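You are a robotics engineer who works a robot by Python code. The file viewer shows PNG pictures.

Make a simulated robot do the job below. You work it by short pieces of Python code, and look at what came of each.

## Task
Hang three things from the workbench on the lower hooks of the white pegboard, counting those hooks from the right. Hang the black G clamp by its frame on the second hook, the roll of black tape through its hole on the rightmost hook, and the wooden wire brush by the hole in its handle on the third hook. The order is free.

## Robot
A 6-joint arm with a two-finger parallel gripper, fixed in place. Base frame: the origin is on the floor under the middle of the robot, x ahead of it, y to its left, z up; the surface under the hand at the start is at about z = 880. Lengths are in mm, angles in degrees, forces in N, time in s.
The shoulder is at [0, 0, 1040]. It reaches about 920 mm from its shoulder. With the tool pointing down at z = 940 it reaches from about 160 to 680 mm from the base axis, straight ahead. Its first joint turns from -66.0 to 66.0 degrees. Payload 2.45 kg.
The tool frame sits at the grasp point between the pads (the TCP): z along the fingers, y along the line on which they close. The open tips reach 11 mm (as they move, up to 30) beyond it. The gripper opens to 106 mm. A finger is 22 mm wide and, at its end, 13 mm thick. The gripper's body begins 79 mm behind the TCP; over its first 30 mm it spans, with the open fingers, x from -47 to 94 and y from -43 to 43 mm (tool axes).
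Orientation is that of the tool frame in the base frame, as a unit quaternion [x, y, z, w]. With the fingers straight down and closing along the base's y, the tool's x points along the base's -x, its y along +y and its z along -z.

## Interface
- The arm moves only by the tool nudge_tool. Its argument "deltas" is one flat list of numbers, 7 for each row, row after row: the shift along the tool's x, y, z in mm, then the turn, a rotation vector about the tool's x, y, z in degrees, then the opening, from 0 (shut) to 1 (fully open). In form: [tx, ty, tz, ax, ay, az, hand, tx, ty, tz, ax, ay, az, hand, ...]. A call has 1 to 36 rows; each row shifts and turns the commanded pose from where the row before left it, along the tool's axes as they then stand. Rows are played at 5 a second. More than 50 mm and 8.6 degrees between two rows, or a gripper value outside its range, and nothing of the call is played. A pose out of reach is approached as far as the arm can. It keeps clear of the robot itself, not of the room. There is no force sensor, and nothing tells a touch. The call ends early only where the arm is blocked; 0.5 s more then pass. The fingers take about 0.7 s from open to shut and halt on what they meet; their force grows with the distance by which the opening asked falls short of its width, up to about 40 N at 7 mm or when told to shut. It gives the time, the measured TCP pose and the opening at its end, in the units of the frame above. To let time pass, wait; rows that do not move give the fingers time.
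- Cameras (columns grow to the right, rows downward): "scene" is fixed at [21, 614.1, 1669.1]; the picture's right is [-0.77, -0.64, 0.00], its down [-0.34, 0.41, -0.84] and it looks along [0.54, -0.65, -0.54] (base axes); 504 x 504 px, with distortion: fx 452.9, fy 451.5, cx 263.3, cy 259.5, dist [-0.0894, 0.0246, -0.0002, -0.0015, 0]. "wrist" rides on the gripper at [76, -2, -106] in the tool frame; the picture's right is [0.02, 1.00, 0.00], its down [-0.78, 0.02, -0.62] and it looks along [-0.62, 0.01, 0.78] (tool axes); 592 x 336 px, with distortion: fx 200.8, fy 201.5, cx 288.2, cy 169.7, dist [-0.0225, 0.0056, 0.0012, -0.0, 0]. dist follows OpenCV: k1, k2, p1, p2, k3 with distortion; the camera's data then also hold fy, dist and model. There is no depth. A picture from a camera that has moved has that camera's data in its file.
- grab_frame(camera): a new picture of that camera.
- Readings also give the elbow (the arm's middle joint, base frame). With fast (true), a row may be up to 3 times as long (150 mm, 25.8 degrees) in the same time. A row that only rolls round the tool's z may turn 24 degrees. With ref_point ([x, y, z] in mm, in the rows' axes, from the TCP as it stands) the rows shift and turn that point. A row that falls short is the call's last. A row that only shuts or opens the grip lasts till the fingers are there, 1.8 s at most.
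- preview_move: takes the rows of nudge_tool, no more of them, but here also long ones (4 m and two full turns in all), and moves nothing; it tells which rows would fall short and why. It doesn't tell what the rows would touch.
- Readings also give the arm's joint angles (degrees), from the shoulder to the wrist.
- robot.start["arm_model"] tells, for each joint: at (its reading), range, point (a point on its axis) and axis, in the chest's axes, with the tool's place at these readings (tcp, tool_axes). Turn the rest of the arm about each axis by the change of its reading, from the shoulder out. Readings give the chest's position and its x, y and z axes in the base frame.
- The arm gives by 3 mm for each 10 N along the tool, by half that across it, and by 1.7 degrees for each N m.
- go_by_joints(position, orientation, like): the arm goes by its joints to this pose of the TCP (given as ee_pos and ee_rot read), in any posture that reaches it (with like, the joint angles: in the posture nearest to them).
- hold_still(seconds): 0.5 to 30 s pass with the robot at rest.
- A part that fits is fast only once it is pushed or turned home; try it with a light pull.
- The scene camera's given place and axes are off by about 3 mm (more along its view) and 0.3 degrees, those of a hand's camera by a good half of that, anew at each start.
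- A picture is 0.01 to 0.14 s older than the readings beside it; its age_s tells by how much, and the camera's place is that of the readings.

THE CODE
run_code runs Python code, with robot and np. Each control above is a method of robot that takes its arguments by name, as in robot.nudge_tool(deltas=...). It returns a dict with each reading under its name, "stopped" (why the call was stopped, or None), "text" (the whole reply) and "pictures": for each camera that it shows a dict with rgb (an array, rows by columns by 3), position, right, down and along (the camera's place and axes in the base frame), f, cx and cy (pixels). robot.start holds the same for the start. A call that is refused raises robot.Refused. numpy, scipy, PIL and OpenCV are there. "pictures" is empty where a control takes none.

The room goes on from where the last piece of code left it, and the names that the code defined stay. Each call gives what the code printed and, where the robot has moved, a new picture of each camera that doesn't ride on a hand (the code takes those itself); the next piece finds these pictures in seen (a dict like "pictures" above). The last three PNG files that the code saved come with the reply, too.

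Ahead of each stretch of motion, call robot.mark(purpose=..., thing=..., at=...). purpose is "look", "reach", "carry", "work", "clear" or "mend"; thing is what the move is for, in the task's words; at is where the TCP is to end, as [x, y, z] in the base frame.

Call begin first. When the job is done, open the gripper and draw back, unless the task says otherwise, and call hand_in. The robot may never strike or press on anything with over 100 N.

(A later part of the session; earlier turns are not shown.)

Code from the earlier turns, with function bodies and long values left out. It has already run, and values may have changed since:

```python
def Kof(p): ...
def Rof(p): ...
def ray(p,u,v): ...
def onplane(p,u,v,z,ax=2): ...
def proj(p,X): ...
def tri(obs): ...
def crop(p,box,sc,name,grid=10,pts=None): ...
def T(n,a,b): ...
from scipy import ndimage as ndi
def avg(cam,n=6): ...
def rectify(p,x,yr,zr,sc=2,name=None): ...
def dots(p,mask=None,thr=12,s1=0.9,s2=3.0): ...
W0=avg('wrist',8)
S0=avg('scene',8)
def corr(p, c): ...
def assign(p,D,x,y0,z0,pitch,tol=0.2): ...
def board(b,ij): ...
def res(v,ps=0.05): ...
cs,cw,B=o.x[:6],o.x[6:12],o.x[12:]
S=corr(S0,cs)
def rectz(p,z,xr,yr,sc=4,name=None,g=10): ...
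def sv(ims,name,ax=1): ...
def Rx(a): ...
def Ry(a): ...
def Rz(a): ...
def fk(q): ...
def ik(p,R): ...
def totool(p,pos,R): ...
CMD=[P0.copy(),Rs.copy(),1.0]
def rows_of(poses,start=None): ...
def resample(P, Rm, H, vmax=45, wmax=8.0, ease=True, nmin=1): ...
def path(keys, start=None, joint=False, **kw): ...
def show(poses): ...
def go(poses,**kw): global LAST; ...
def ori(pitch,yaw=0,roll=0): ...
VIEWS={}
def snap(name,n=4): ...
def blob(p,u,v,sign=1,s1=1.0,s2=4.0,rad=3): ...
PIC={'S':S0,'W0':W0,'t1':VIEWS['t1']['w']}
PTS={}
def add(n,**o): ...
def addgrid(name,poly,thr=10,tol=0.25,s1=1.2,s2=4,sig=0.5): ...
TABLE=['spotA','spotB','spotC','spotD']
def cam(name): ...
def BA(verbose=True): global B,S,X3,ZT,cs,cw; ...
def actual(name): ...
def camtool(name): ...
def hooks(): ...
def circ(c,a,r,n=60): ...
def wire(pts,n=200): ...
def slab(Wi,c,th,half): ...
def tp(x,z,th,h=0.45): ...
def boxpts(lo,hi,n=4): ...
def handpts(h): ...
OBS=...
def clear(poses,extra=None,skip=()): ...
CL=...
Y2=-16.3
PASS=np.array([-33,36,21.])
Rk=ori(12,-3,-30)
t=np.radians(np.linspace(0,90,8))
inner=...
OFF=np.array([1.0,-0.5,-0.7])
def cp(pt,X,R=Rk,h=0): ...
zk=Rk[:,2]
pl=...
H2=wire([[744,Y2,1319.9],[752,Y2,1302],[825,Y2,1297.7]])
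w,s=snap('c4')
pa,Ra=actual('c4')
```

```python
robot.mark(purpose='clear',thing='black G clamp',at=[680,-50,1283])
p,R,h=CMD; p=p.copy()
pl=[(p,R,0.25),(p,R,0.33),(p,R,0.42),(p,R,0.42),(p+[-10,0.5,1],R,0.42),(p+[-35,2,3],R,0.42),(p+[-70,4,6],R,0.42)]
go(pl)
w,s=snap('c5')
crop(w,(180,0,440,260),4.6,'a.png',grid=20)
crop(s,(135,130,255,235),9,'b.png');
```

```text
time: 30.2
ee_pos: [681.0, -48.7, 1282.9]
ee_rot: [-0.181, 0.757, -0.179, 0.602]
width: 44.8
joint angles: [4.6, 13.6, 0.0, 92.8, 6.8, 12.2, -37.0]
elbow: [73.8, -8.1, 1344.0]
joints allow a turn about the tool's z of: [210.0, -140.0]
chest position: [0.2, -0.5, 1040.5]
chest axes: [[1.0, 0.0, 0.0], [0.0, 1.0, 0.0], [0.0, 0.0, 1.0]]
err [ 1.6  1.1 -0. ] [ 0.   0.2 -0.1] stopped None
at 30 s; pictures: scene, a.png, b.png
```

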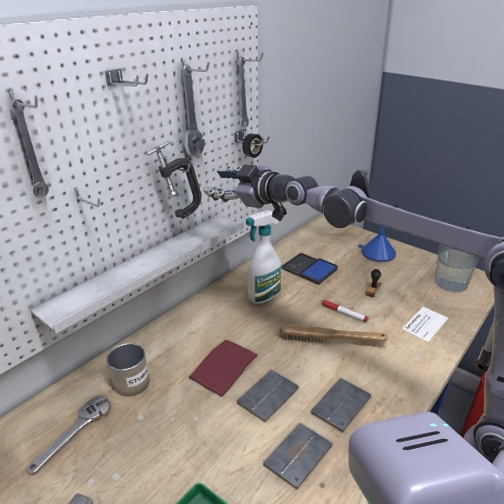

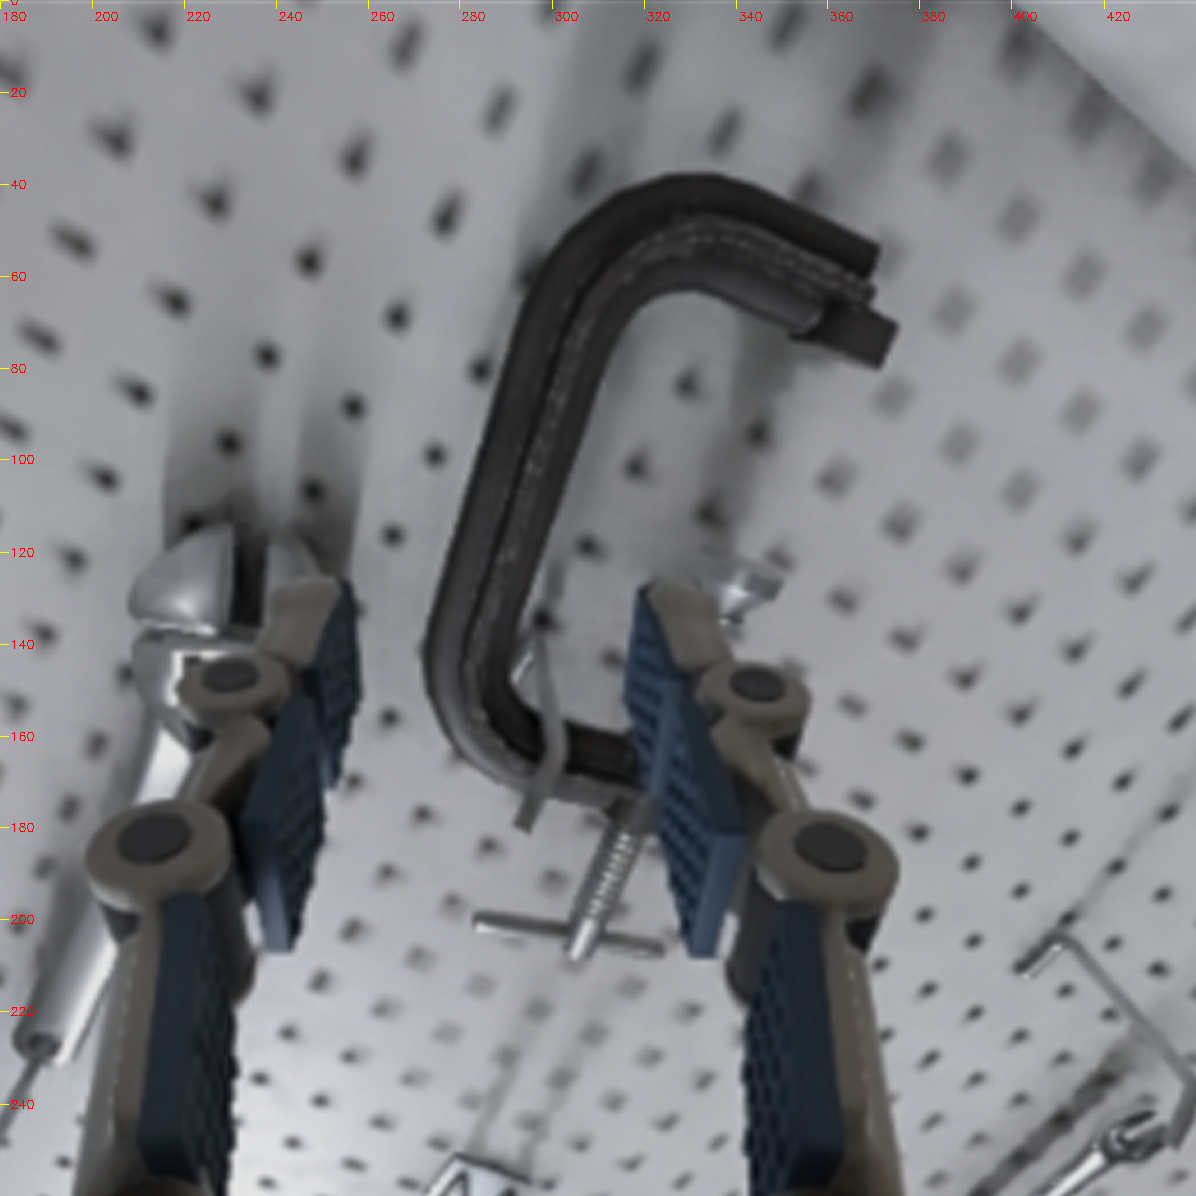

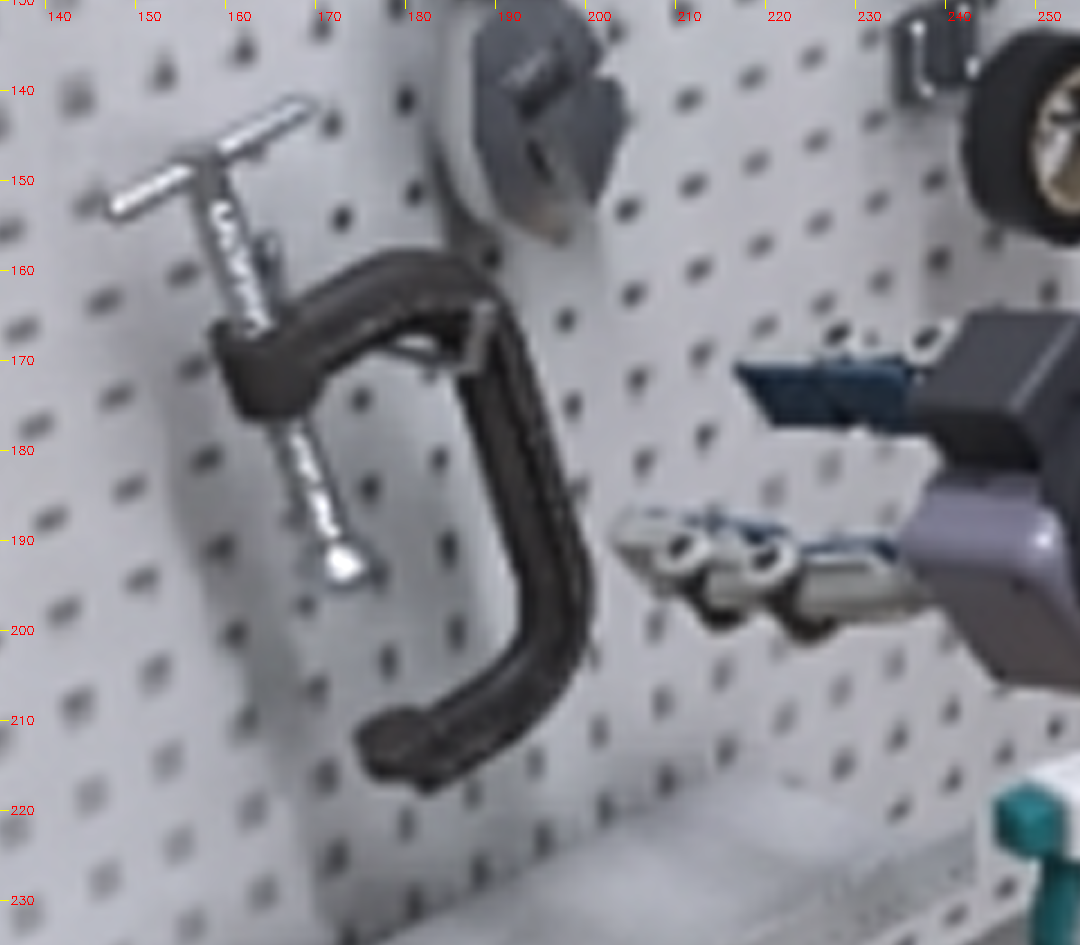

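```python
Sn=corr(s,cs)
sv([rectz(q,918,(560,295),(-60,-250),3.6,g=20) for q in (S,cam('W0'))],'a.png')
c5=corr(w,cw)
crop(w,(385,185,465,265),10,'b.png',pts=proj(c5,[[744,212.3,1319.9],[752,212.3,1302],[825,212.3,1297.7]]))
crop(VIEWS['c1']['w'],(30,170,190,270),8,'c.png');
```

```text
at 30 s; pictures: a.png, b.png, c.png
```

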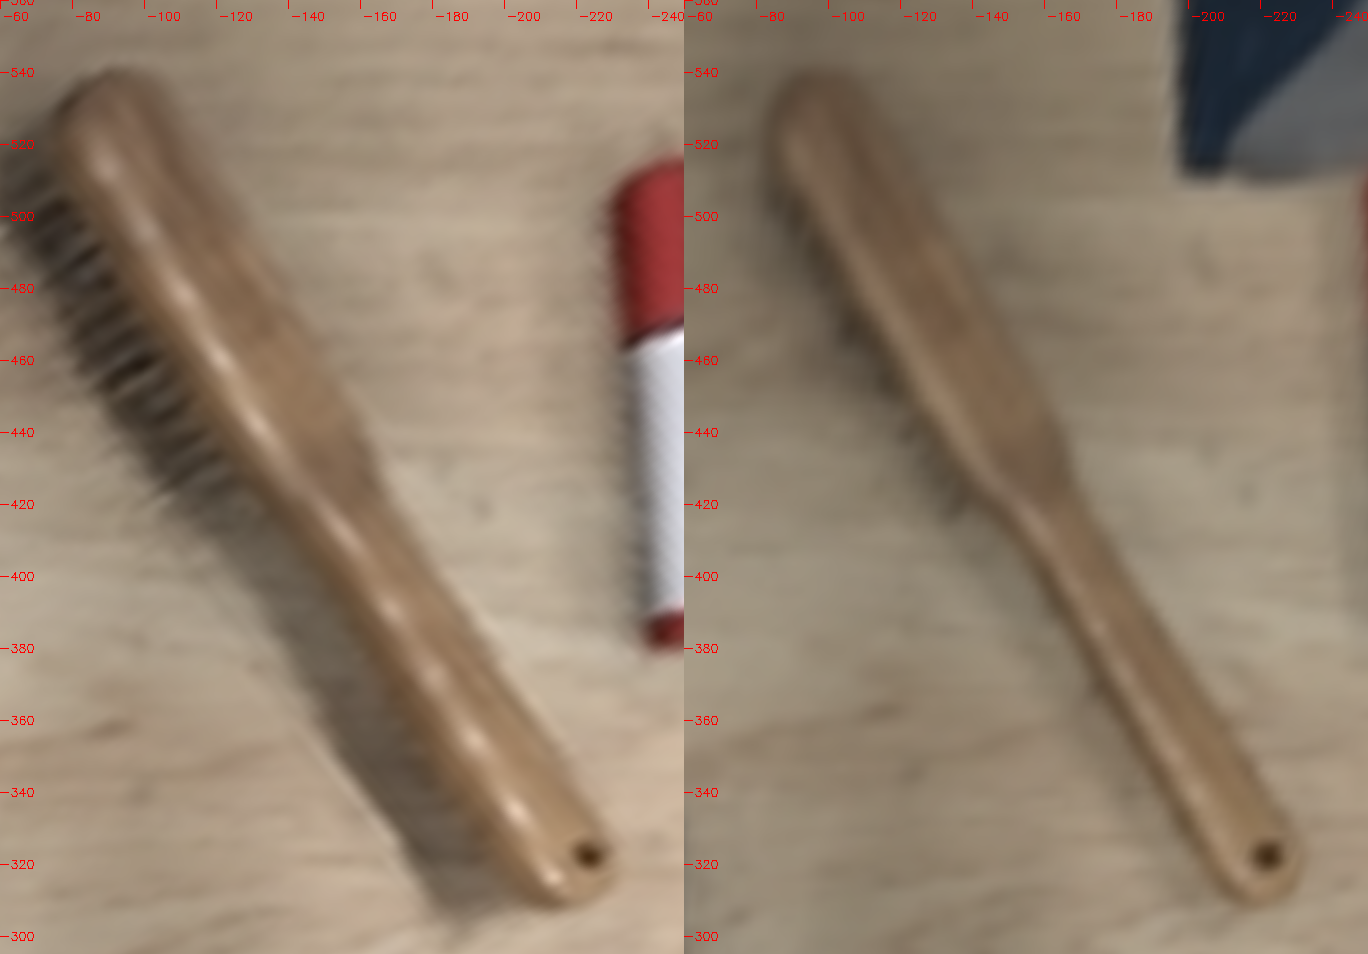

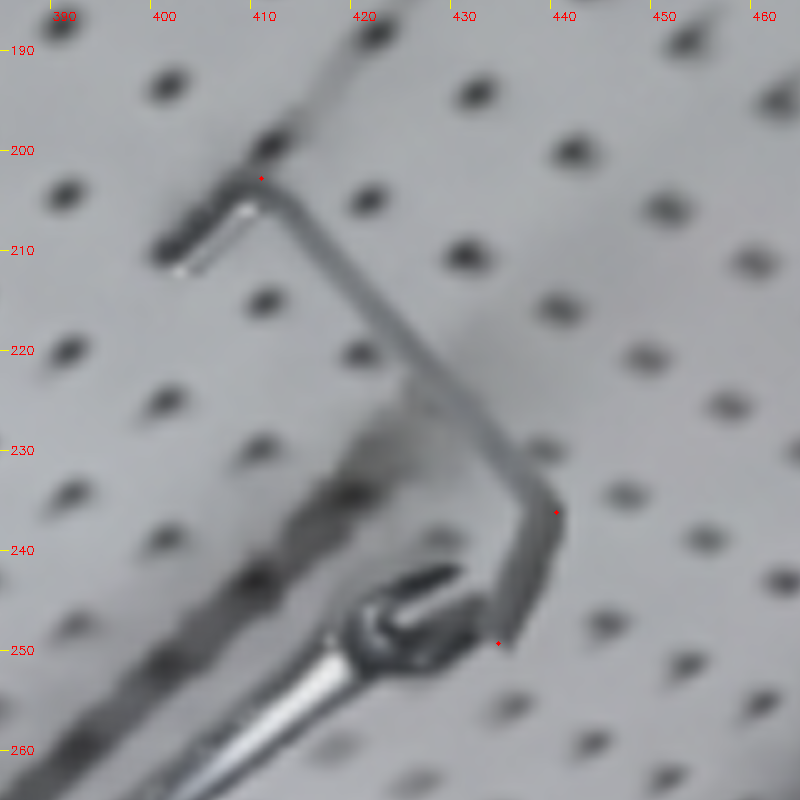

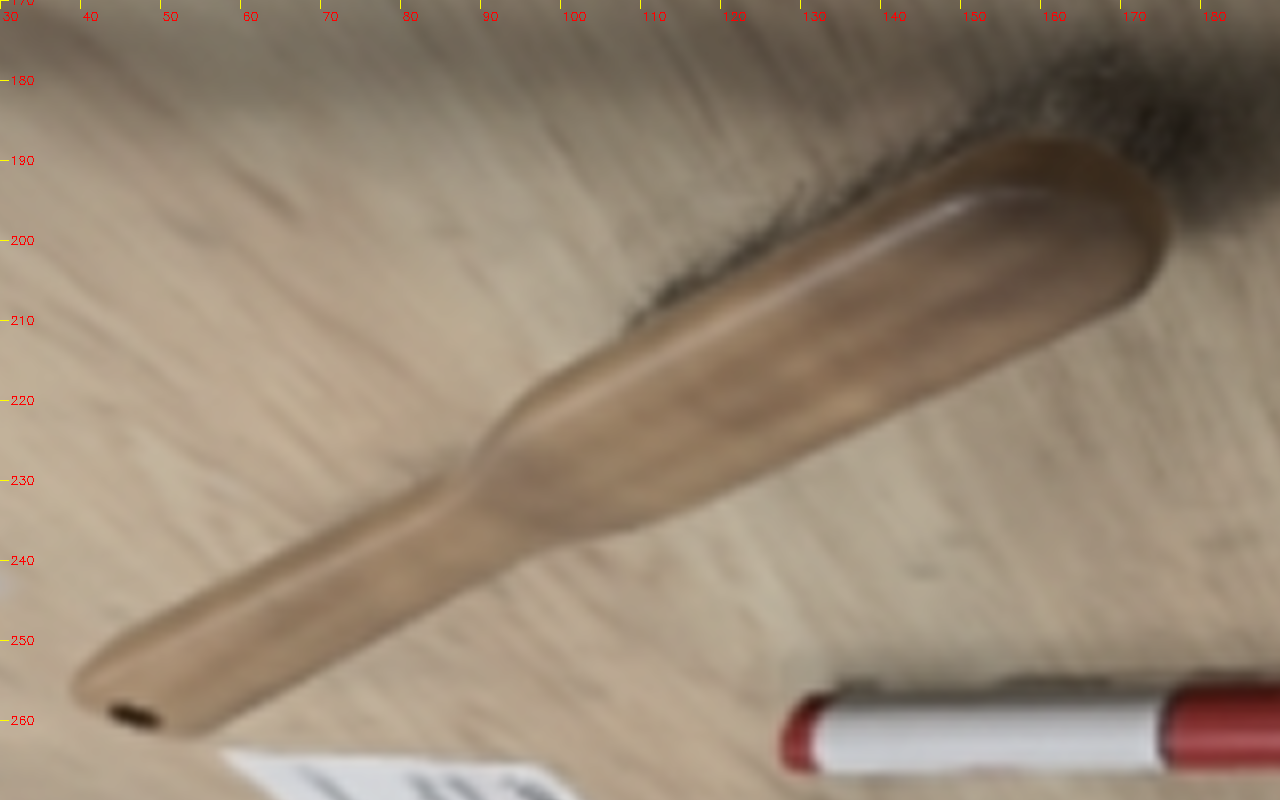

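```python
DEL=28
Rb=ori(90+DEL,31,0)
G=np.array([322,-221.5,913])+58*np.array([0.856,0.516,0])
pg=G-15*Rb[:,2]; ppre=pg-50*Rb[:,2]
OBS['clamp']=([760,-70,1160],[800,65,1375]); OBS['glass']=([230,-560,880],[380,-410,1040]); OBS['stamp']=([470,-400,880],[530,-340,950])
print(onplane(S,454,287,880),onplane(S,371,293,880))
pl=path([(np.array([590,-85,1215.]),ori(42,6,-20),0.43),(np.array([455,-150,1060.]),ori(95,24,-5),0.44),(ppre,Rb,0.45)]);show(pl);clear(pl)
for psi,so in((60,25),(60,0),(17,0)):
    R=ori(psi-DEL,0,-180); a=np.array([np.cos(np.radians(psi)),0,-np.sin(np.radians(psi))]); p=np.array([744,212,1320])-a*so-R@np.array([58*0.883,0,15+58*0.469]); print(psi,p,ik(p,R))
```

```text
[ 264.8 -597.5  880. ] [ 448.4 -410.8  880. ]
[ 667.7  -54.1 1275.4] z [0.96, -0.04, -0.27] h0.42 [  5.7  12.   91.7  12.   16.2 -41.6] 461
[ 644.8  -62.8 1259.5] z [0.92, -0.01, -0.4] h0.42 [  7.9   9.9  89.7  16.4  24.5 -45. ] 460
[ 622.2  -71.6 1242.3] z [0.86, 0.02, -0.52] h0.43 [ 10.1   8.7  88.   18.7  33.  -46.7] 462
[ 600.2  -80.7 1224.1] z [0.78, 0.06, -0.62] h0.43 [ 12.5   8.5  86.9  20.   41.5 -47.7] 465
[ 578.8  -89.9 1204.6] z [0.69, 0.07, -0.72] h0.43 [ 14.    9.   86.2  18.2  49.4 -47.1] 469
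[ 557.9  -99.6 1183.9] z [0.58, 0.06, -0.81] h0.43 [ 14.8   9.8  86.2  14.3  56.7 -45.8] 472
[ 537.5 -109.5 1162.1] z [0.47, 0.04, -0.88] h0.43 [ 15.4  11.1  87.   10.7  64.  -45.1] 473
[ 517.3 -119.5 1139.2] z [0.34, 0.03, -0.94] h0.44 [ 15.9  12.8  88.7   7.3  71.2 -44.7] 474
[ 497.4 -129.4 1115.1] z [0.21, 0.01, -0.98] h0.44 [ 16.2  14.9  91.2   3.9  78.5 -44.7] 472
[ 477.6 -139.2 1090. ] z [0.08, -0.01, -1.0] h0.44 [ 16.5  17.3  94.6   0.6  85.7 -45. ] 469
[ 457.7 -148.7 1063.7] z [-0.06, -0.03, -1.0] h0.44 [ 16.6  20.1  98.8  -2.8  92.8 -45.7] 464
[ 437.9 -157.9 1035.5] z [-0.18, -0.1, -0.98] h0.44 [ 15.8  22.3 104.6  -8.3  98.4 -46. ] 452
[ 418.3 -166.7 1004.6] z [-0.29, -0.17, -0.94] h0.45 [ 14.8  25.2 111.5 -14.2 103.8 -46.8] 438
[ 404.6 -172.8  981.9] z [-0.37, -0.22, -0.9] h0.45 [ 14.2  27.8 116.9 -18.4 107.6 -47.8] 428
[ 397.8 -175.9  970.4] z [-0.4, -0.24, -0.88] h0.45 [ 13.9  29.4 119.7 -20.6 109.4 -48.4] 424
15 rows 37.66439351073582 7.936127900045934
every row is in reach
{'h2': (55, 0), 'table': (59, 14), 'clamp': (59, 0)}
60 [ 668.6  212.  1320.6] (array([ -24. ,   32.8,    0. ,   61.5,  -33.1,   39.2, -139.9]), np.float64(581.2919718476944))
60 [ 681.1  212.  1298.9] (array([ -23.5,   33. ,    0. ,   66.1,  -32.5,   38.9, -140.7]), np.float64(575.1879207383613))
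17 [ 712.3  212.  1261.7] (array([ -23.4,   31. ,    0. ,  108.1, -116. ,   25.8,  -66.2]), np.float64(469.4433611003254))
at 30 s; pictures: scene
```

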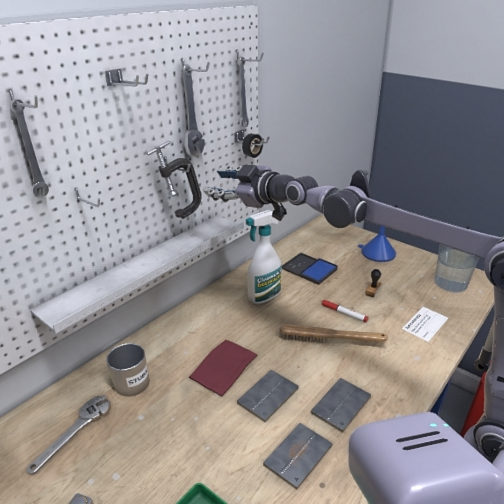

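```python
robot.mark(purpose='reach',thing='wooden wire brush',at=[round(float(x)) for x in pg])
go(pl)
w,s=snap('b1',6); pa,Ra=actual('b1'); print(pa,pa-CMD[0])
crop(w,(0,0,592,336),2.4,'a.png',grid=50)
crop(w,(255,10,325,90),14,'b.png')
rectz(corr(w,cw),919,(440,295),(-140,-250),7,'c.png');
```

```text
time: 33.9
ee_pos: [399.2, -174.8, 969.0]
ee_rot: [-0.259, 0.935, -0.065, -0.233]
width: 47.9
joint angles: [13.8, 29.7, 0.0, 119.7, -20.5, 109.5, -48.2]
elbow: [149.3, -36.0, 1310.1]
joints allow a turn about the tool's z of: [220.0, -120.0]
chest position: [0.2, -0.5, 1040.5]
chest axes: [[1.0, 0.0, 0.0], [0.0, 1.0, 0.0], [0.0, 0.0, 1.0]]
err [ 1.4  1.1 -1.4] [-0. -0. -0.] stopped None
[ 400.  -174.5  969.3] [ 2.2  1.3 -1.1]
at 34 s; pictures: scene, a.png, b.png, c.png
```

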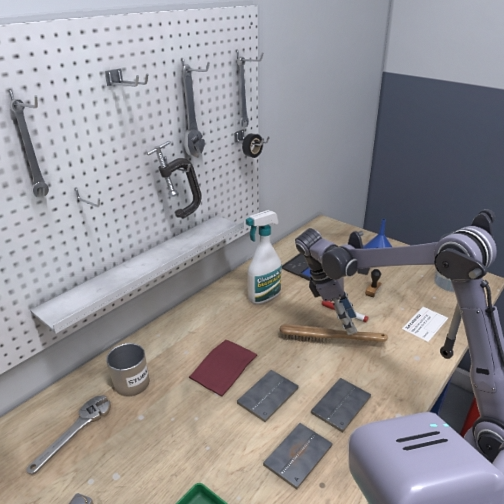

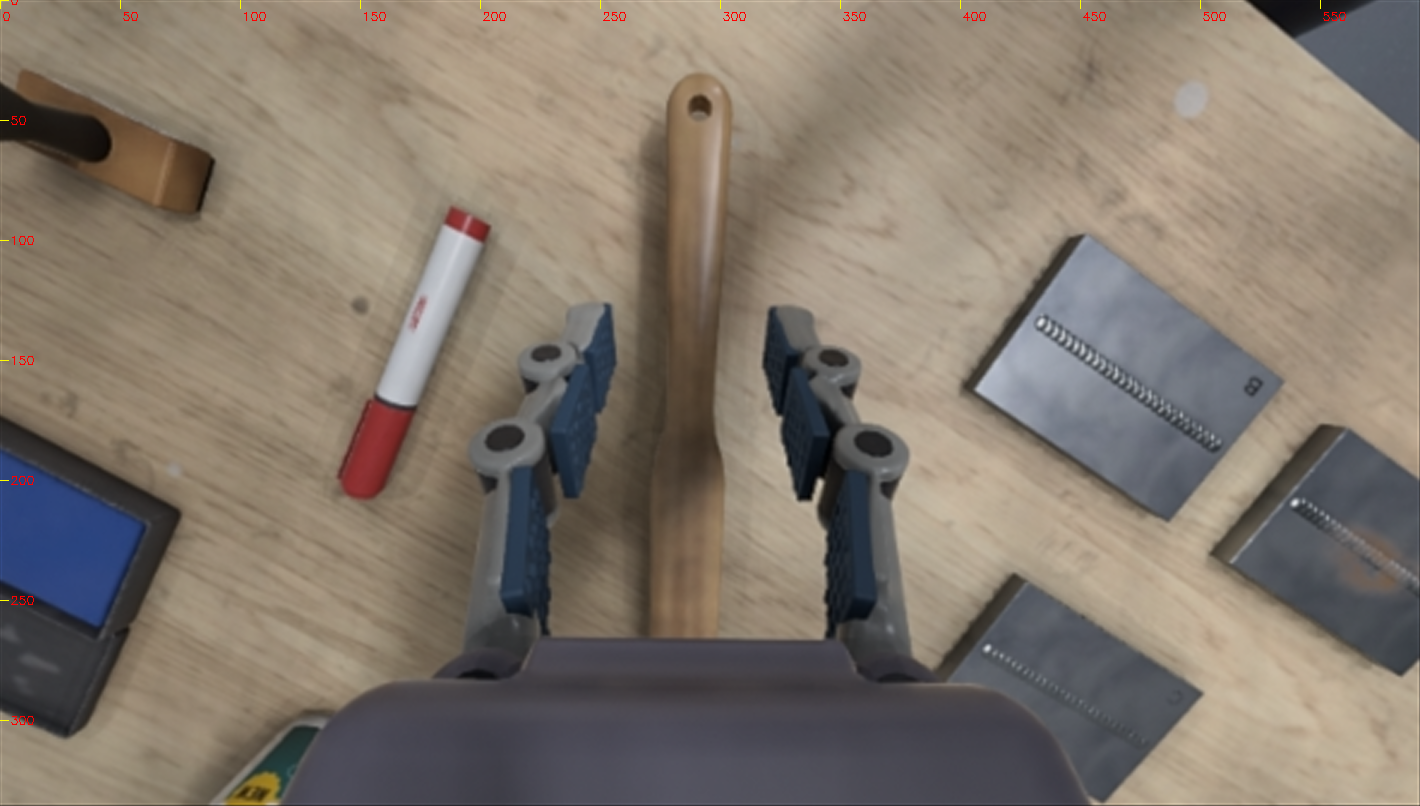

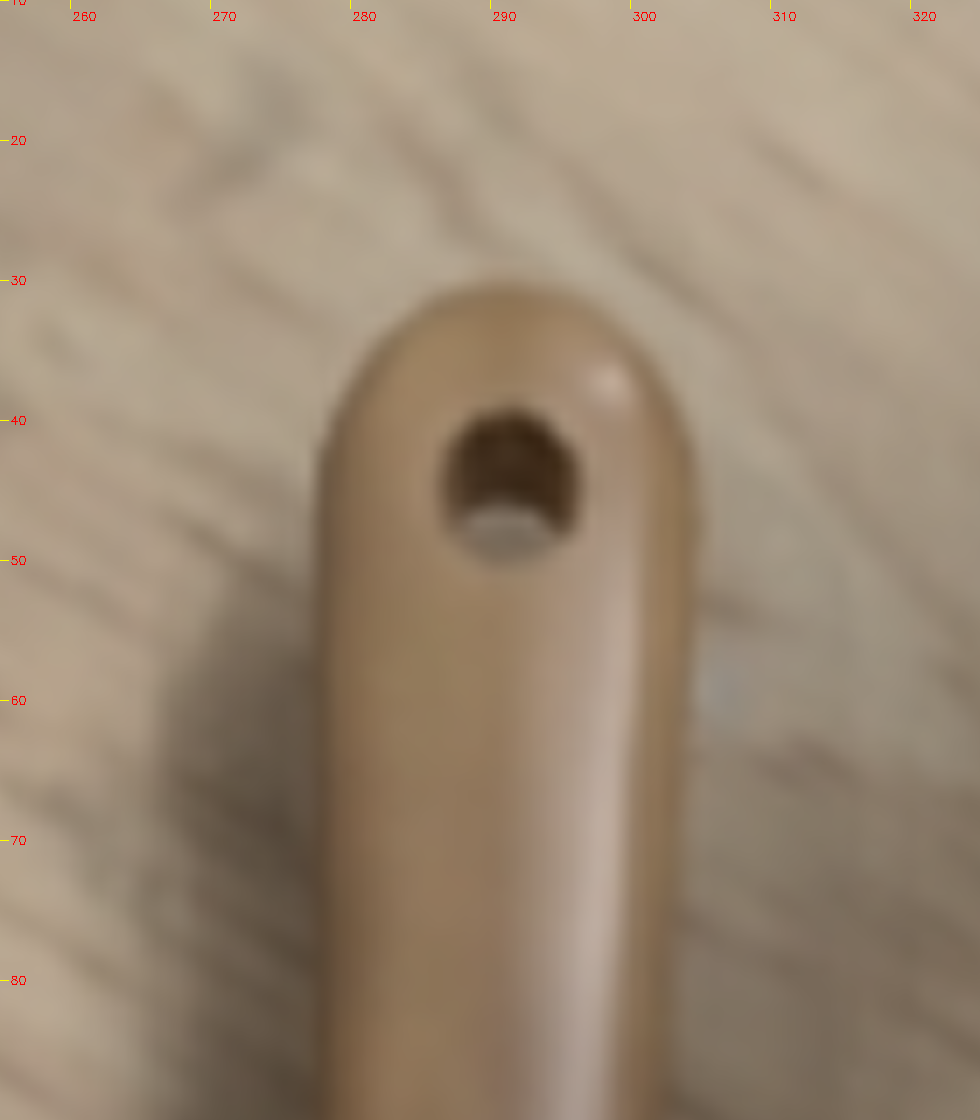

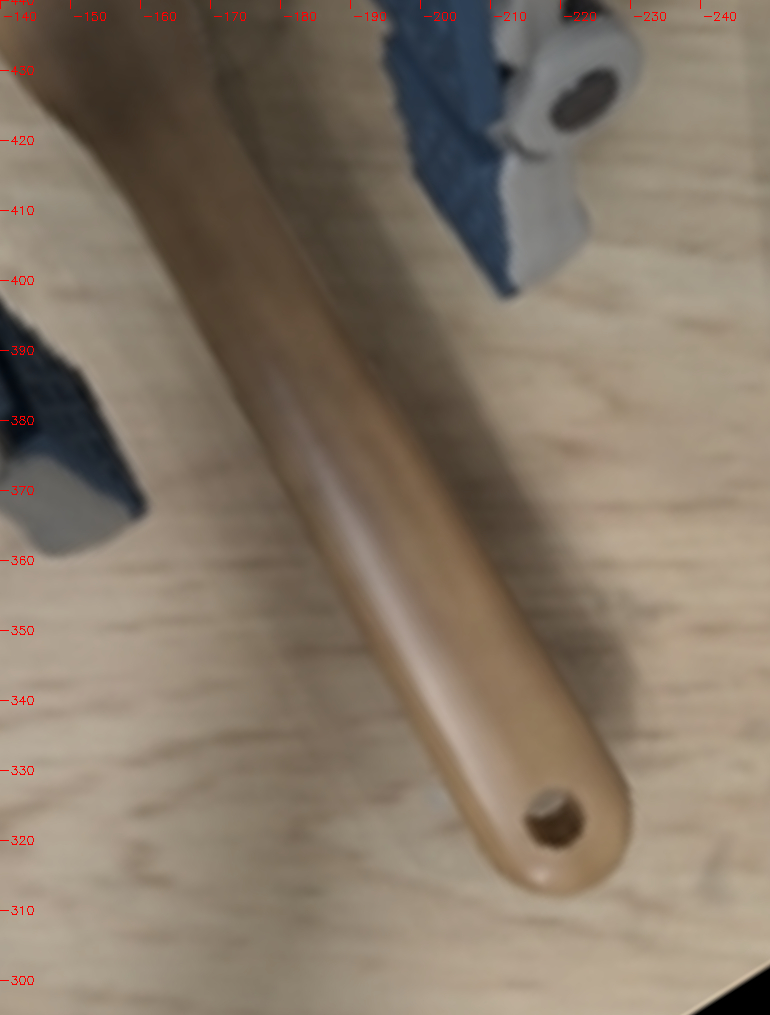

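```python
PIC['b1']=w
add('brushhole',b1=(291.5,44.8))
add('spotE',S=blob(S0,416.7,358),W0=blob(W0,243.5,14.5),b1=blob(w,496,41.5,s1=3,s2=10)); TABLE.append('spotE')
add('knot',W0=blob(W0,170,116.7,-1,rad=2),b1=blob(w,150,127,-1,s1=2,s2=6)); TABLE.append('knot')
add('brushhole_c1',c1=(46.7,259.6)); PTS.pop('brushhole_c1')
BA()
cb=cam('b1')
print('hole by c1',tri([(corr(VIEWS['c1']['w'],cw),46.7,259.6),(cb,291.5,44.8)]))
# edges of the handle
def edges(p,v,u0,u1):
    im=p['rgb'].astype(float); g=(im[...,0]-im[...,2])/(im.sum(2)+1); r=ndi.gaussian_filter1d(g[v-2:v+3].mean(0),0.7); d=np.gradient(r)
    def pk(a,lo,hi):
        i=lo+np.argmax(a[lo:hi]); return i+0.5*(a[i-1]-a[i+1])/(a[i-1]-2*a[i]+a[i+1])
    m=(u0+u1)//2; return pk(d,u0,m),pk(-d,m,u1)
E=[]
for v in (48,60,80,100,120,140,160,200,220,240,258):
    a,b=edges(w,v,265,312); A=onplane(cb,a,v,913);Bq=onplane(cb,b,v,913); E.append((A+Bq)/2); print(v,round(a,1),round(b,1),(A+Bq)/2,round(np.linalg.norm(A-Bq),1))
E=np.array(E); k=np.polyfit(E[:,0],E[:,1],1); print(np.degrees(np.arctan(k[0])),k)
```

```text
cs [-0.23, -1.32, 0.9, 0.08, 0.31, 0.2] cw [1.27, 0.03, -1.72, 0.13, -0.17, 0.12] B [827.49, -14.84, 1316.76, 25.4, 0.02] table 880.3 rms 3.40 {'W0': array([ 0.5, -0.2,  0.3]), 't1': array([0.7, 0.3, 0. ]), 't3': array([-0.7,  0.9, -0.3]), 'b1': array([-0.6, -1.1, -0.1])}
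spotA [453.  260.4 880.3] {'S': [0.3, -0.2], 'W0': [-0.5, -0.5], 't1': [0.2, 0.2]}
spotB [523.  224.5 880.3] {'S': [0.2, -0.4], 't1': [0.2, -0.0]}
spotC [559.2 258.  880.3] {'S': [0.0, -0.2], 'W0': [0.3, -0.2], 't1': [-0.0, 0.0]}
spotD [614.5 298.4 880.3] {'S': [0.2, -0.1], 'W0': [0.2, -0.1], 't1': [0.0, 0.2]}
brushhole [ 322.  -219.3  920.2] {'S': [-0.1, -0.1], 'W0': [0.1, -0.1], 'b1': [-0.0, -0.0]}
pad1 [640.4   7.5 882.1] {'S': [0.1, 0.1], 'W0': [0.0, 0.1]}
pad2 [542.5   0.2 883.4] {'S': [0.2, 0.2], 'W0': [0.0, 0.4]}
clampT [ 726.7 -124.1  894.2] {'S': [0.0, 0.0], 'W0': [-0.0, 0.0]}
tape [505.2 277.1 898.8] {'S': [-0.0, -0.1], 'W0': [0.4, 0.3], 't1': [-0.0, -0.1]}
h1Ltip [ 735.3 -257.9 1319.7] {'S': [-0.1, 0.3], 't3': [-0.0, 0.1]}
h1Rtip [ 734.2 -279.4 1319.7] {'S': [-0.0, 0.1], 't3': [-0.0, 0.0]}
h2tip [ 744.1  -14.7 1319.3] {'S': [0.0, 0.0], 't3': [-0.0, 0.0]}
spotE [192.3 -51.1 880.3] {'S': [-18.4, 57.3], 'W0': [-0.2, 0.1], 'b1': [-0.2, -0.4]}
knot [ 457.6 -313.9  880.3] {'W0': [-0.2, -0.0], 'b1': [0.0, 0.0]}
hole by c1 (array([ 320.7, -218.8,  918.5]), [1.1, 1.1])
48 277.6 305.0 [ 321.7 -219.4  913. ] 23.7
60 277.2 304.3 [ 330.2 -214.7  913. ] 23.6
80 277.2 303.2 [ 344.4 -206.4  913. ] 23.0
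100 277.0 292.3 [ 361.5 -201.7  913. ] 13.7
120 278.0 300.8 [ 374.  -188.9  913. ] 20.8
140 278.4 298.8 [ 389.7 -180.   913. ] 18.9
160 278.9 297.4 [ 405.8 -170.6  913. ] 17.4
200 282.6 301.7 [ 437.  -146.6  913. ] 18.6
220 268.0 301.2 [ 458.5 -142.   913. ] 33.0
240 271.9 300.4 [ 476.1 -129.4  913. ] 28.9
258 271.1 299.5 [ 493.8 -119.6  913. ] 29.5
30.547075273672426 [   0.6 -410.2]
at 34 s; pictures: none, as the robot has not moved
```

```python
PTS['spotE'].pop('S'); BA(False); print(X3['brushhole'])
Rb=ori(90+DEL,30.1,0)
G=np.array([*X3['brushhole'][:2],912.5])+58*np.array([0.865,0.5015,0])
g=G-15*Rb[:,2]-np.array([0.7,0.6,-1.0])
p0=CMD[0].copy()
pl=[(p0+(g-p0)*f,ori(90+DEL,31-0.9*min(1,f*1.5),0),h) for f,h in((0.35,0.44),(0.7,0.42),(0.92,0.38),(1,0.36),(1,0.36),(1,0.0))]
go(pl)
w,s=snap('b2',6); pa,Ra=actual('b2'); print(pa,pa-CMD[0])
crop(w,(200,0,380,280),4,'a.png',grid=20)
crop(w,(255,10,325,90),14,'b.png')
crop(s,(270,280,400,360),8,'c.png');
```

```text
cs [0.28, -1.9, 0.87, 0.07, 0.3, 0.18] cw [1.09, 0.06, -1.82, 0.12, -0.17, 0.12] B [827.45, -15.14, 1316.89, 25.41, 0.01] table 879.8 rms 0.48 {'W0': array([ 0.4, -0.2,  0.1]), 't1': array([ 0.6,  0.2, -0. ]), 't3': array([-0.6,  0.8, -0.2]), 'b1': array([-0.5, -0.7,  0. ])}
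[ 322.2 -219.1  920.3]
time: 35.7
ee_pos: [379.6, -185.4, 927.2]
ee_rot: [-0.251, 0.937, -0.063, -0.235]
width: 21.2
joint angles: [15.7, 31.6, 0.0, 128.5, -20.9, 109.2, -49.3]
elbow: [157.6, -45.1, 1302.6]
joints allow a turn about the tool's z of: [220.0, -120.0]
chest position: [0.2, -0.5, 1040.5]
chest axes: [[1.0, 0.0, 0.0], [0.0, 1.0, 0.0], [0.0, 0.0, 1.0]]
err [1.9 1.7 0.5] [-0.1  0.1 -0.1] stopped None
[ 378.5 -184.9  927.5] [0.8 2.2 0.7]
at 36 s; pictures: scene, a.png, b.png, c.png
```

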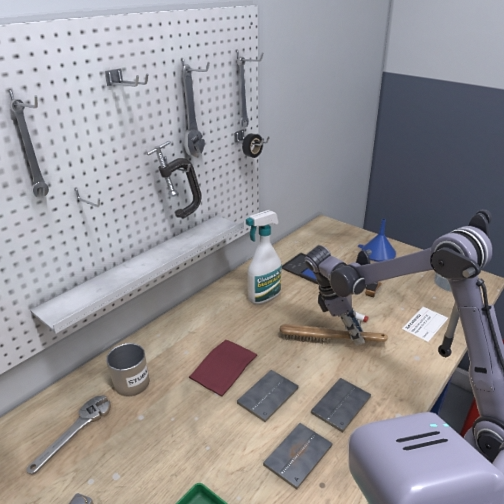

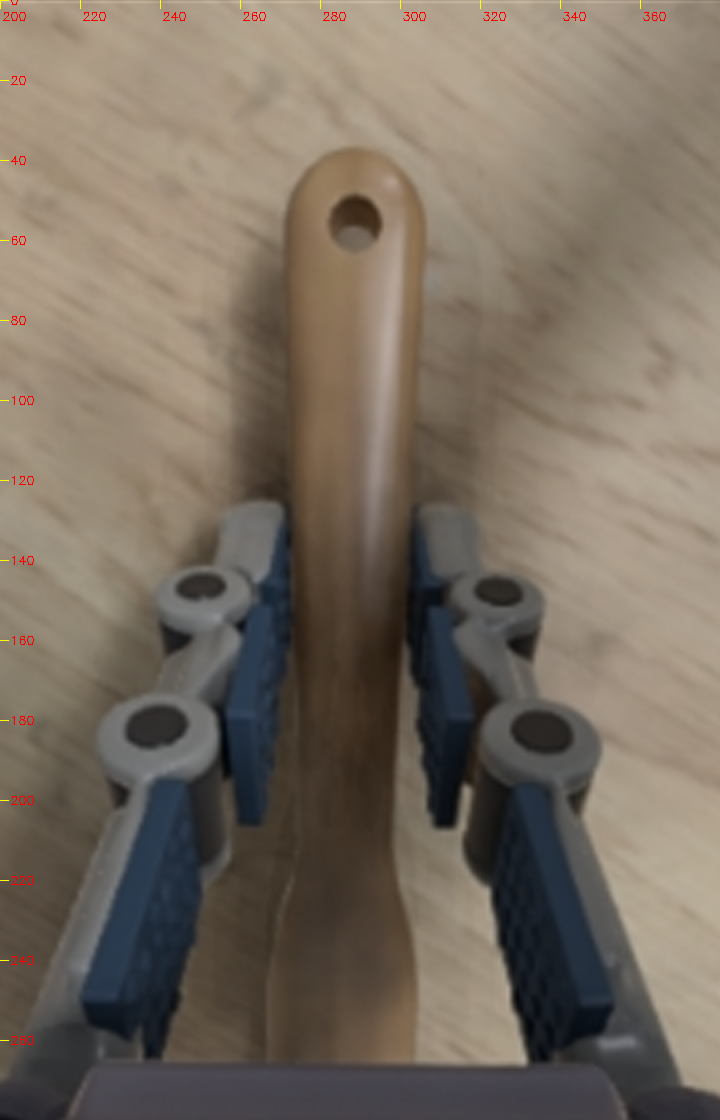

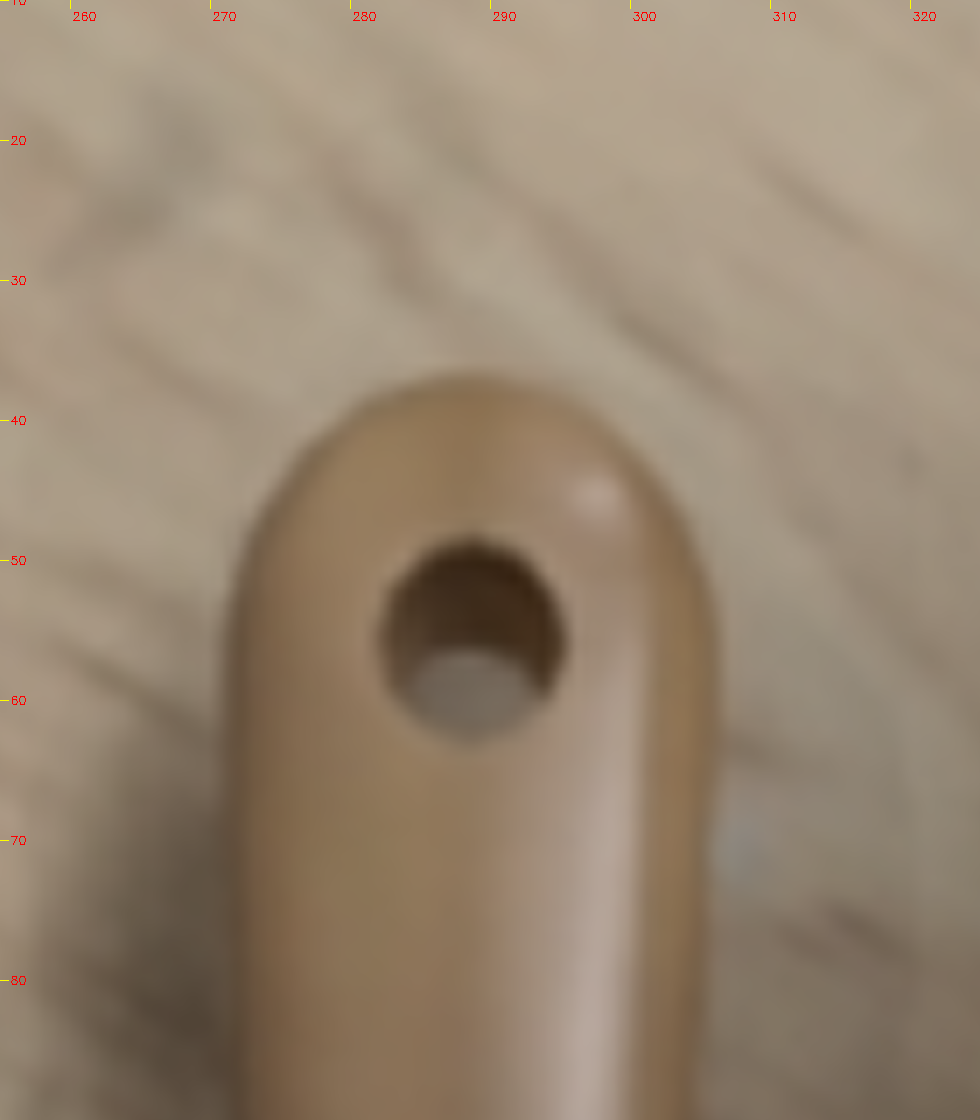

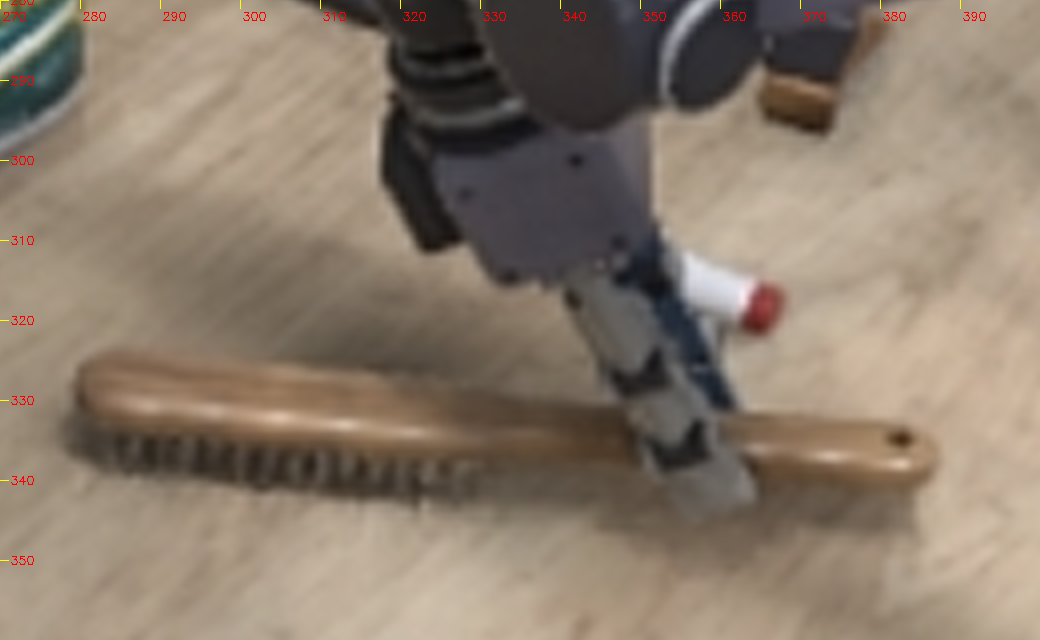

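```python
np.set_printoptions(precision=2)
cb=corr(w,cw); Ht=onplane(cb,288.7,55.8,920.3); print(Ht)
print('dia',np.linalg.norm(onplane(cb,282.1,55.8,920.3)-onplane(cb,295.4,55.8,920.3)),np.linalg.norm(onplane(cb,288.7,48.3,920.3)-onplane(cb,288.7,63.3,920.3)))
CT=camtool('b2'); NB=Ra.T@np.array([0,0,-1.]); EB=Ra.T@np.array([-0.865,-0.5015,0])
o,d=ray(CT,288.7,55.8); dist=np.linalg.norm(Ht-cb['position']); HTOP=o+d*dist; print('hole top in tool',HTOP,dist,NB,EB)
SB=np.cross(NB,EB); print(SB)
def brushpts():
    P=np.concatenate([boxpts([-130,-12,0],[12,12,15],6),boxpts([-255,-15,0],[-120,15,40],6)])
    return HTOP+P[:,:1]*EB+P[:,1:2]*SB+P[:,2:]*NB
Y3=B[1]+9*25.4; T3=np.array([744.1,Y3,1319.4]); print(T3)
def axis(psi): return np.array([np.cos(np.radians(psi)),0,-np.sin(np.radians(psi))])
Rp=ori(60-DEL,0,-180)
ppre=T3-axis(52)*(13+16)+[0,-22,0]-Rp@HTOP
pl=path([(CMD[0]+[8,6,45],ori(116,30.1,-2),0),(np.array([470,-70,1100.]),ori(92,22,-55),0),(np.array([570,80,1250.]),ori(58,10,-135),0),(ppre,Rp,0)],wmax=8.2);show(pl);clear(pl,brushpts())
for p,R,h in pl[::2]: print('head',p+R@(HTOP-255*EB+20*NB))
```

```text
[ 320.37 -218.05  920.3 ]
dia 8.527712884509995 8.964853996760828
hole top in tool [54.86 -0.64 37.85] 147.00556239391173 [-0.47  0.    0.88] [ 0.88 -0.    0.47]
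[0. 1. 0.]
[ 744.1   213.46 1319.4 ]
[ 380.93 -184.93  948.31] z [-0.39, -0.23, -0.89] h0.00 [ 15.77  29.03 124.68 -20.2  108.5  -50.07] 403
[ 390.17 -176.95  984.86] z [-0.35, -0.22, -0.91] h0.00 [ 15.21  24.82 117.49 -18.26 106.41 -53.25] 415
[ 401.85 -163.87 1010.39] z [-0.29, -0.2, -0.94] h0.00 [ 14.17  21.67 112.16 -15.86 103.43 -58.65] 423
[ 415.33 -146.7  1031.93] z [-0.23, -0.18, -0.96] h0.00 [ 12.8   19.55 107.45 -13.17 100.69 -63.77] 432
[ 429.81 -127.01 1050.67] z [-0.17, -0.15, -0.97] h0.00 [ 11.3   18.25 103.25 -10.27  98.14 -68.83] 443
[ 444.49 -106.35 1067.78] z [-0.12, -0.11, -0.99] h0.00 [  9.86  17.6   99.4   -7.21  95.74 -74.02] 454
[ 458.56  -86.26 1084.46] z [-0.07, -0.06, -1.0] h0.00 [  8.66  17.41  95.72  -4.    93.52 -79.55] 466
[ 471.25  -68.24 1101.9 ] z [-0.03, -0.02, -1.0] h0.00 [  7.66  17.42  92.07  -1.1   91.35 -85.42] 477
[ 482.56  -51.85 1119.71] z [0.04, -0.04, -1.0] h0.00 [  5.17  16.37  88.9   -1.96  87.68 -89.92] 484
[ 493.09  -35.97 1137.21] z [0.1, -0.05, -0.99] h0.00 [  2.91  15.44  85.92  -2.66  83.98 -94.63] 490
[ 503.09  -20.41 1154.35] z [0.17, -0.06, -0.98] h0.00 [  0.87  14.66  83.14  -3.16  80.26 -99.55] 496
[ 512.81   -5.03 1171.05] z [0.23, -0.05, -0.97] h0.00 [  -0.95   14.05   80.55   -3.41   76.53 -104.73] 502
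[ 522.51   10.35 1187.28] z [0.3, -0.04, -0.95] h0.00 [  -2.58   13.66   78.15   -3.36   72.83 -110.18] 508
[ 532.46   25.88 1202.97] z [0.36, -0.02, -0.93] h0.00 [  -4.01   13.55   75.91   -2.95   69.17 -115.97] 513
[ 542.9    41.73 1218.06] z [0.41, 0.0, -0.91] h0.00 [  -5.26   13.78   73.83   -2.14   65.6  -122.14] 520
[ 554.1    58.06 1232.5 ] z [0.47, 0.04, -0.88] h0.00 [  -6.35   14.43   71.86   -0.87   62.16 -128.73] 526
[ 566.3    75.03 1246.23] z [0.51, 0.08, -0.86] h0.00 [  -7.28   15.6    69.95    0.93   58.92 -135.81] 534
[ 579.81   92.77 1259.26] z [0.57, 0.06, -0.82] h0.00 [  -9.87   16.82   68.48   -2.32   55.25 -138.43] 540
[ 594.69  111.15 1271.67] z [0.63, 0.03, -0.78] h0.00 [ -12.94   18.3    67.46   -7.9    51.6  -139.07] 546
[ 610.76  130.12 1283.48] z [0.69, 0.01, -0.72] h0.00 [ -15.72   20.21   66.73  -13.62   48.15 -139.72] 551
[ 627.82  149.6  1294.69] z [0.75, -0.0, -0.67] h0.00 [ -18.15   22.52   66.18  -19.38   44.85 -140.48] 557
[ 645.69  169.52 1305.3 ] z [0.8, -0.01, -0.6] h0.00 [ -20.23   25.23   65.71  -25.09   41.61 -141.43] 563
[ 658.55  183.69 1312.36] z [0.83, -0.0, -0.55] h0.00 [ -21.46   27.38   65.37  -29.02   39.32 -142.22] 567
[ 665.08  190.83 1315.79] z [0.85, 0.0, -0.53] h0.00 [ -22.01   28.54   65.16  -30.96   38.17 -142.66] 570
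24 rows 38.54209212613778 7.984719314957894
every row is in reach
{'h3': (13, 23), 'table': (22, 0)}
head [543.31 -87.8  924.24]
head [ 543.39  -36.05 1008.34]
head [ 536.     29.54 1074.99]
head [ 521.88   86.49 1134.71]
head [ 496.67  129.08 1178.36]
head [ 465.65  160.06 1203.41]
head [ 436.78  177.34 1221.07]
head [ 415.83  183.27 1232.06]
head [ 408.04  181.11 1237.45]
head [ 426.94  187.44 1222.5 ]
head [ 463.3   190.81 1207.44]
head [ 505.28  191.07 1199.1 ]
at 36 s; pictures: scene
```

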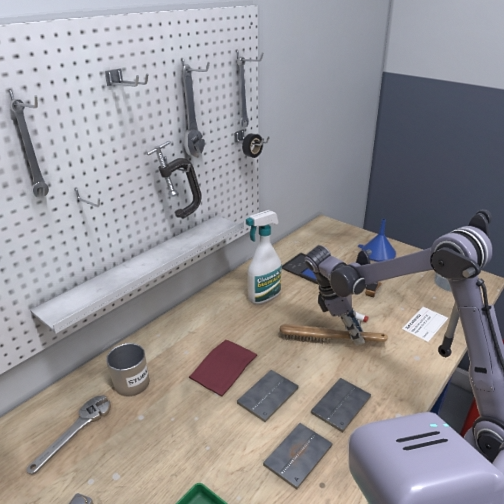

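```python
robot.mark(purpose='carry',thing='wooden wire brush',at=[715,213,1255])
pl=[(CMD[0]+[0.5,0.5,7],CMD[1],0)]+pl
go(pl)
w,s=snap('b3',8); pa,Ra=actual('b3'); print(pa,pa-CMD[0])
H3=np.array([T3,[752.2,Y3,1301.5],[825,Y3,1297.3]])
crop(w,(0,0,592,336),2.4,'a.png',grid=50)
crop(w,(235,0,325,90),12,'b.png',pts=proj(corr(w,cw),H3))
crop(s,(60,130,220,280),7,'c.png');
```

```text
time: 41.3
ee_pos: [666.7, 191.1, 1315.6]
ee_rot: [0.874, 0.002, 0.486, 0.001]
width: 21.2
joint angles: [-22.1, 28.8, 0.0, 65.1, -31.2, 38.0, -142.6]
elbow: [137.3, 56.9, 1314.6]
joints allow a turn about the tool's z of: [310.0, -30.0]
chest position: [0.2, -0.5, 1040.5]
chest axes: [[1.0, 0.0, 0.0], [0.0, 1.0, 0.0], [0.0, 0.0, 1.0]]
err [ 1.62  0.27 -0.19] [-0.21 -0.15  0.14] stopped None
[ 666.92  191.59 1315.66] [ 1.85  0.76 -0.13]
at 41 s; pictures: scene, a.png, b.png, c.png
```

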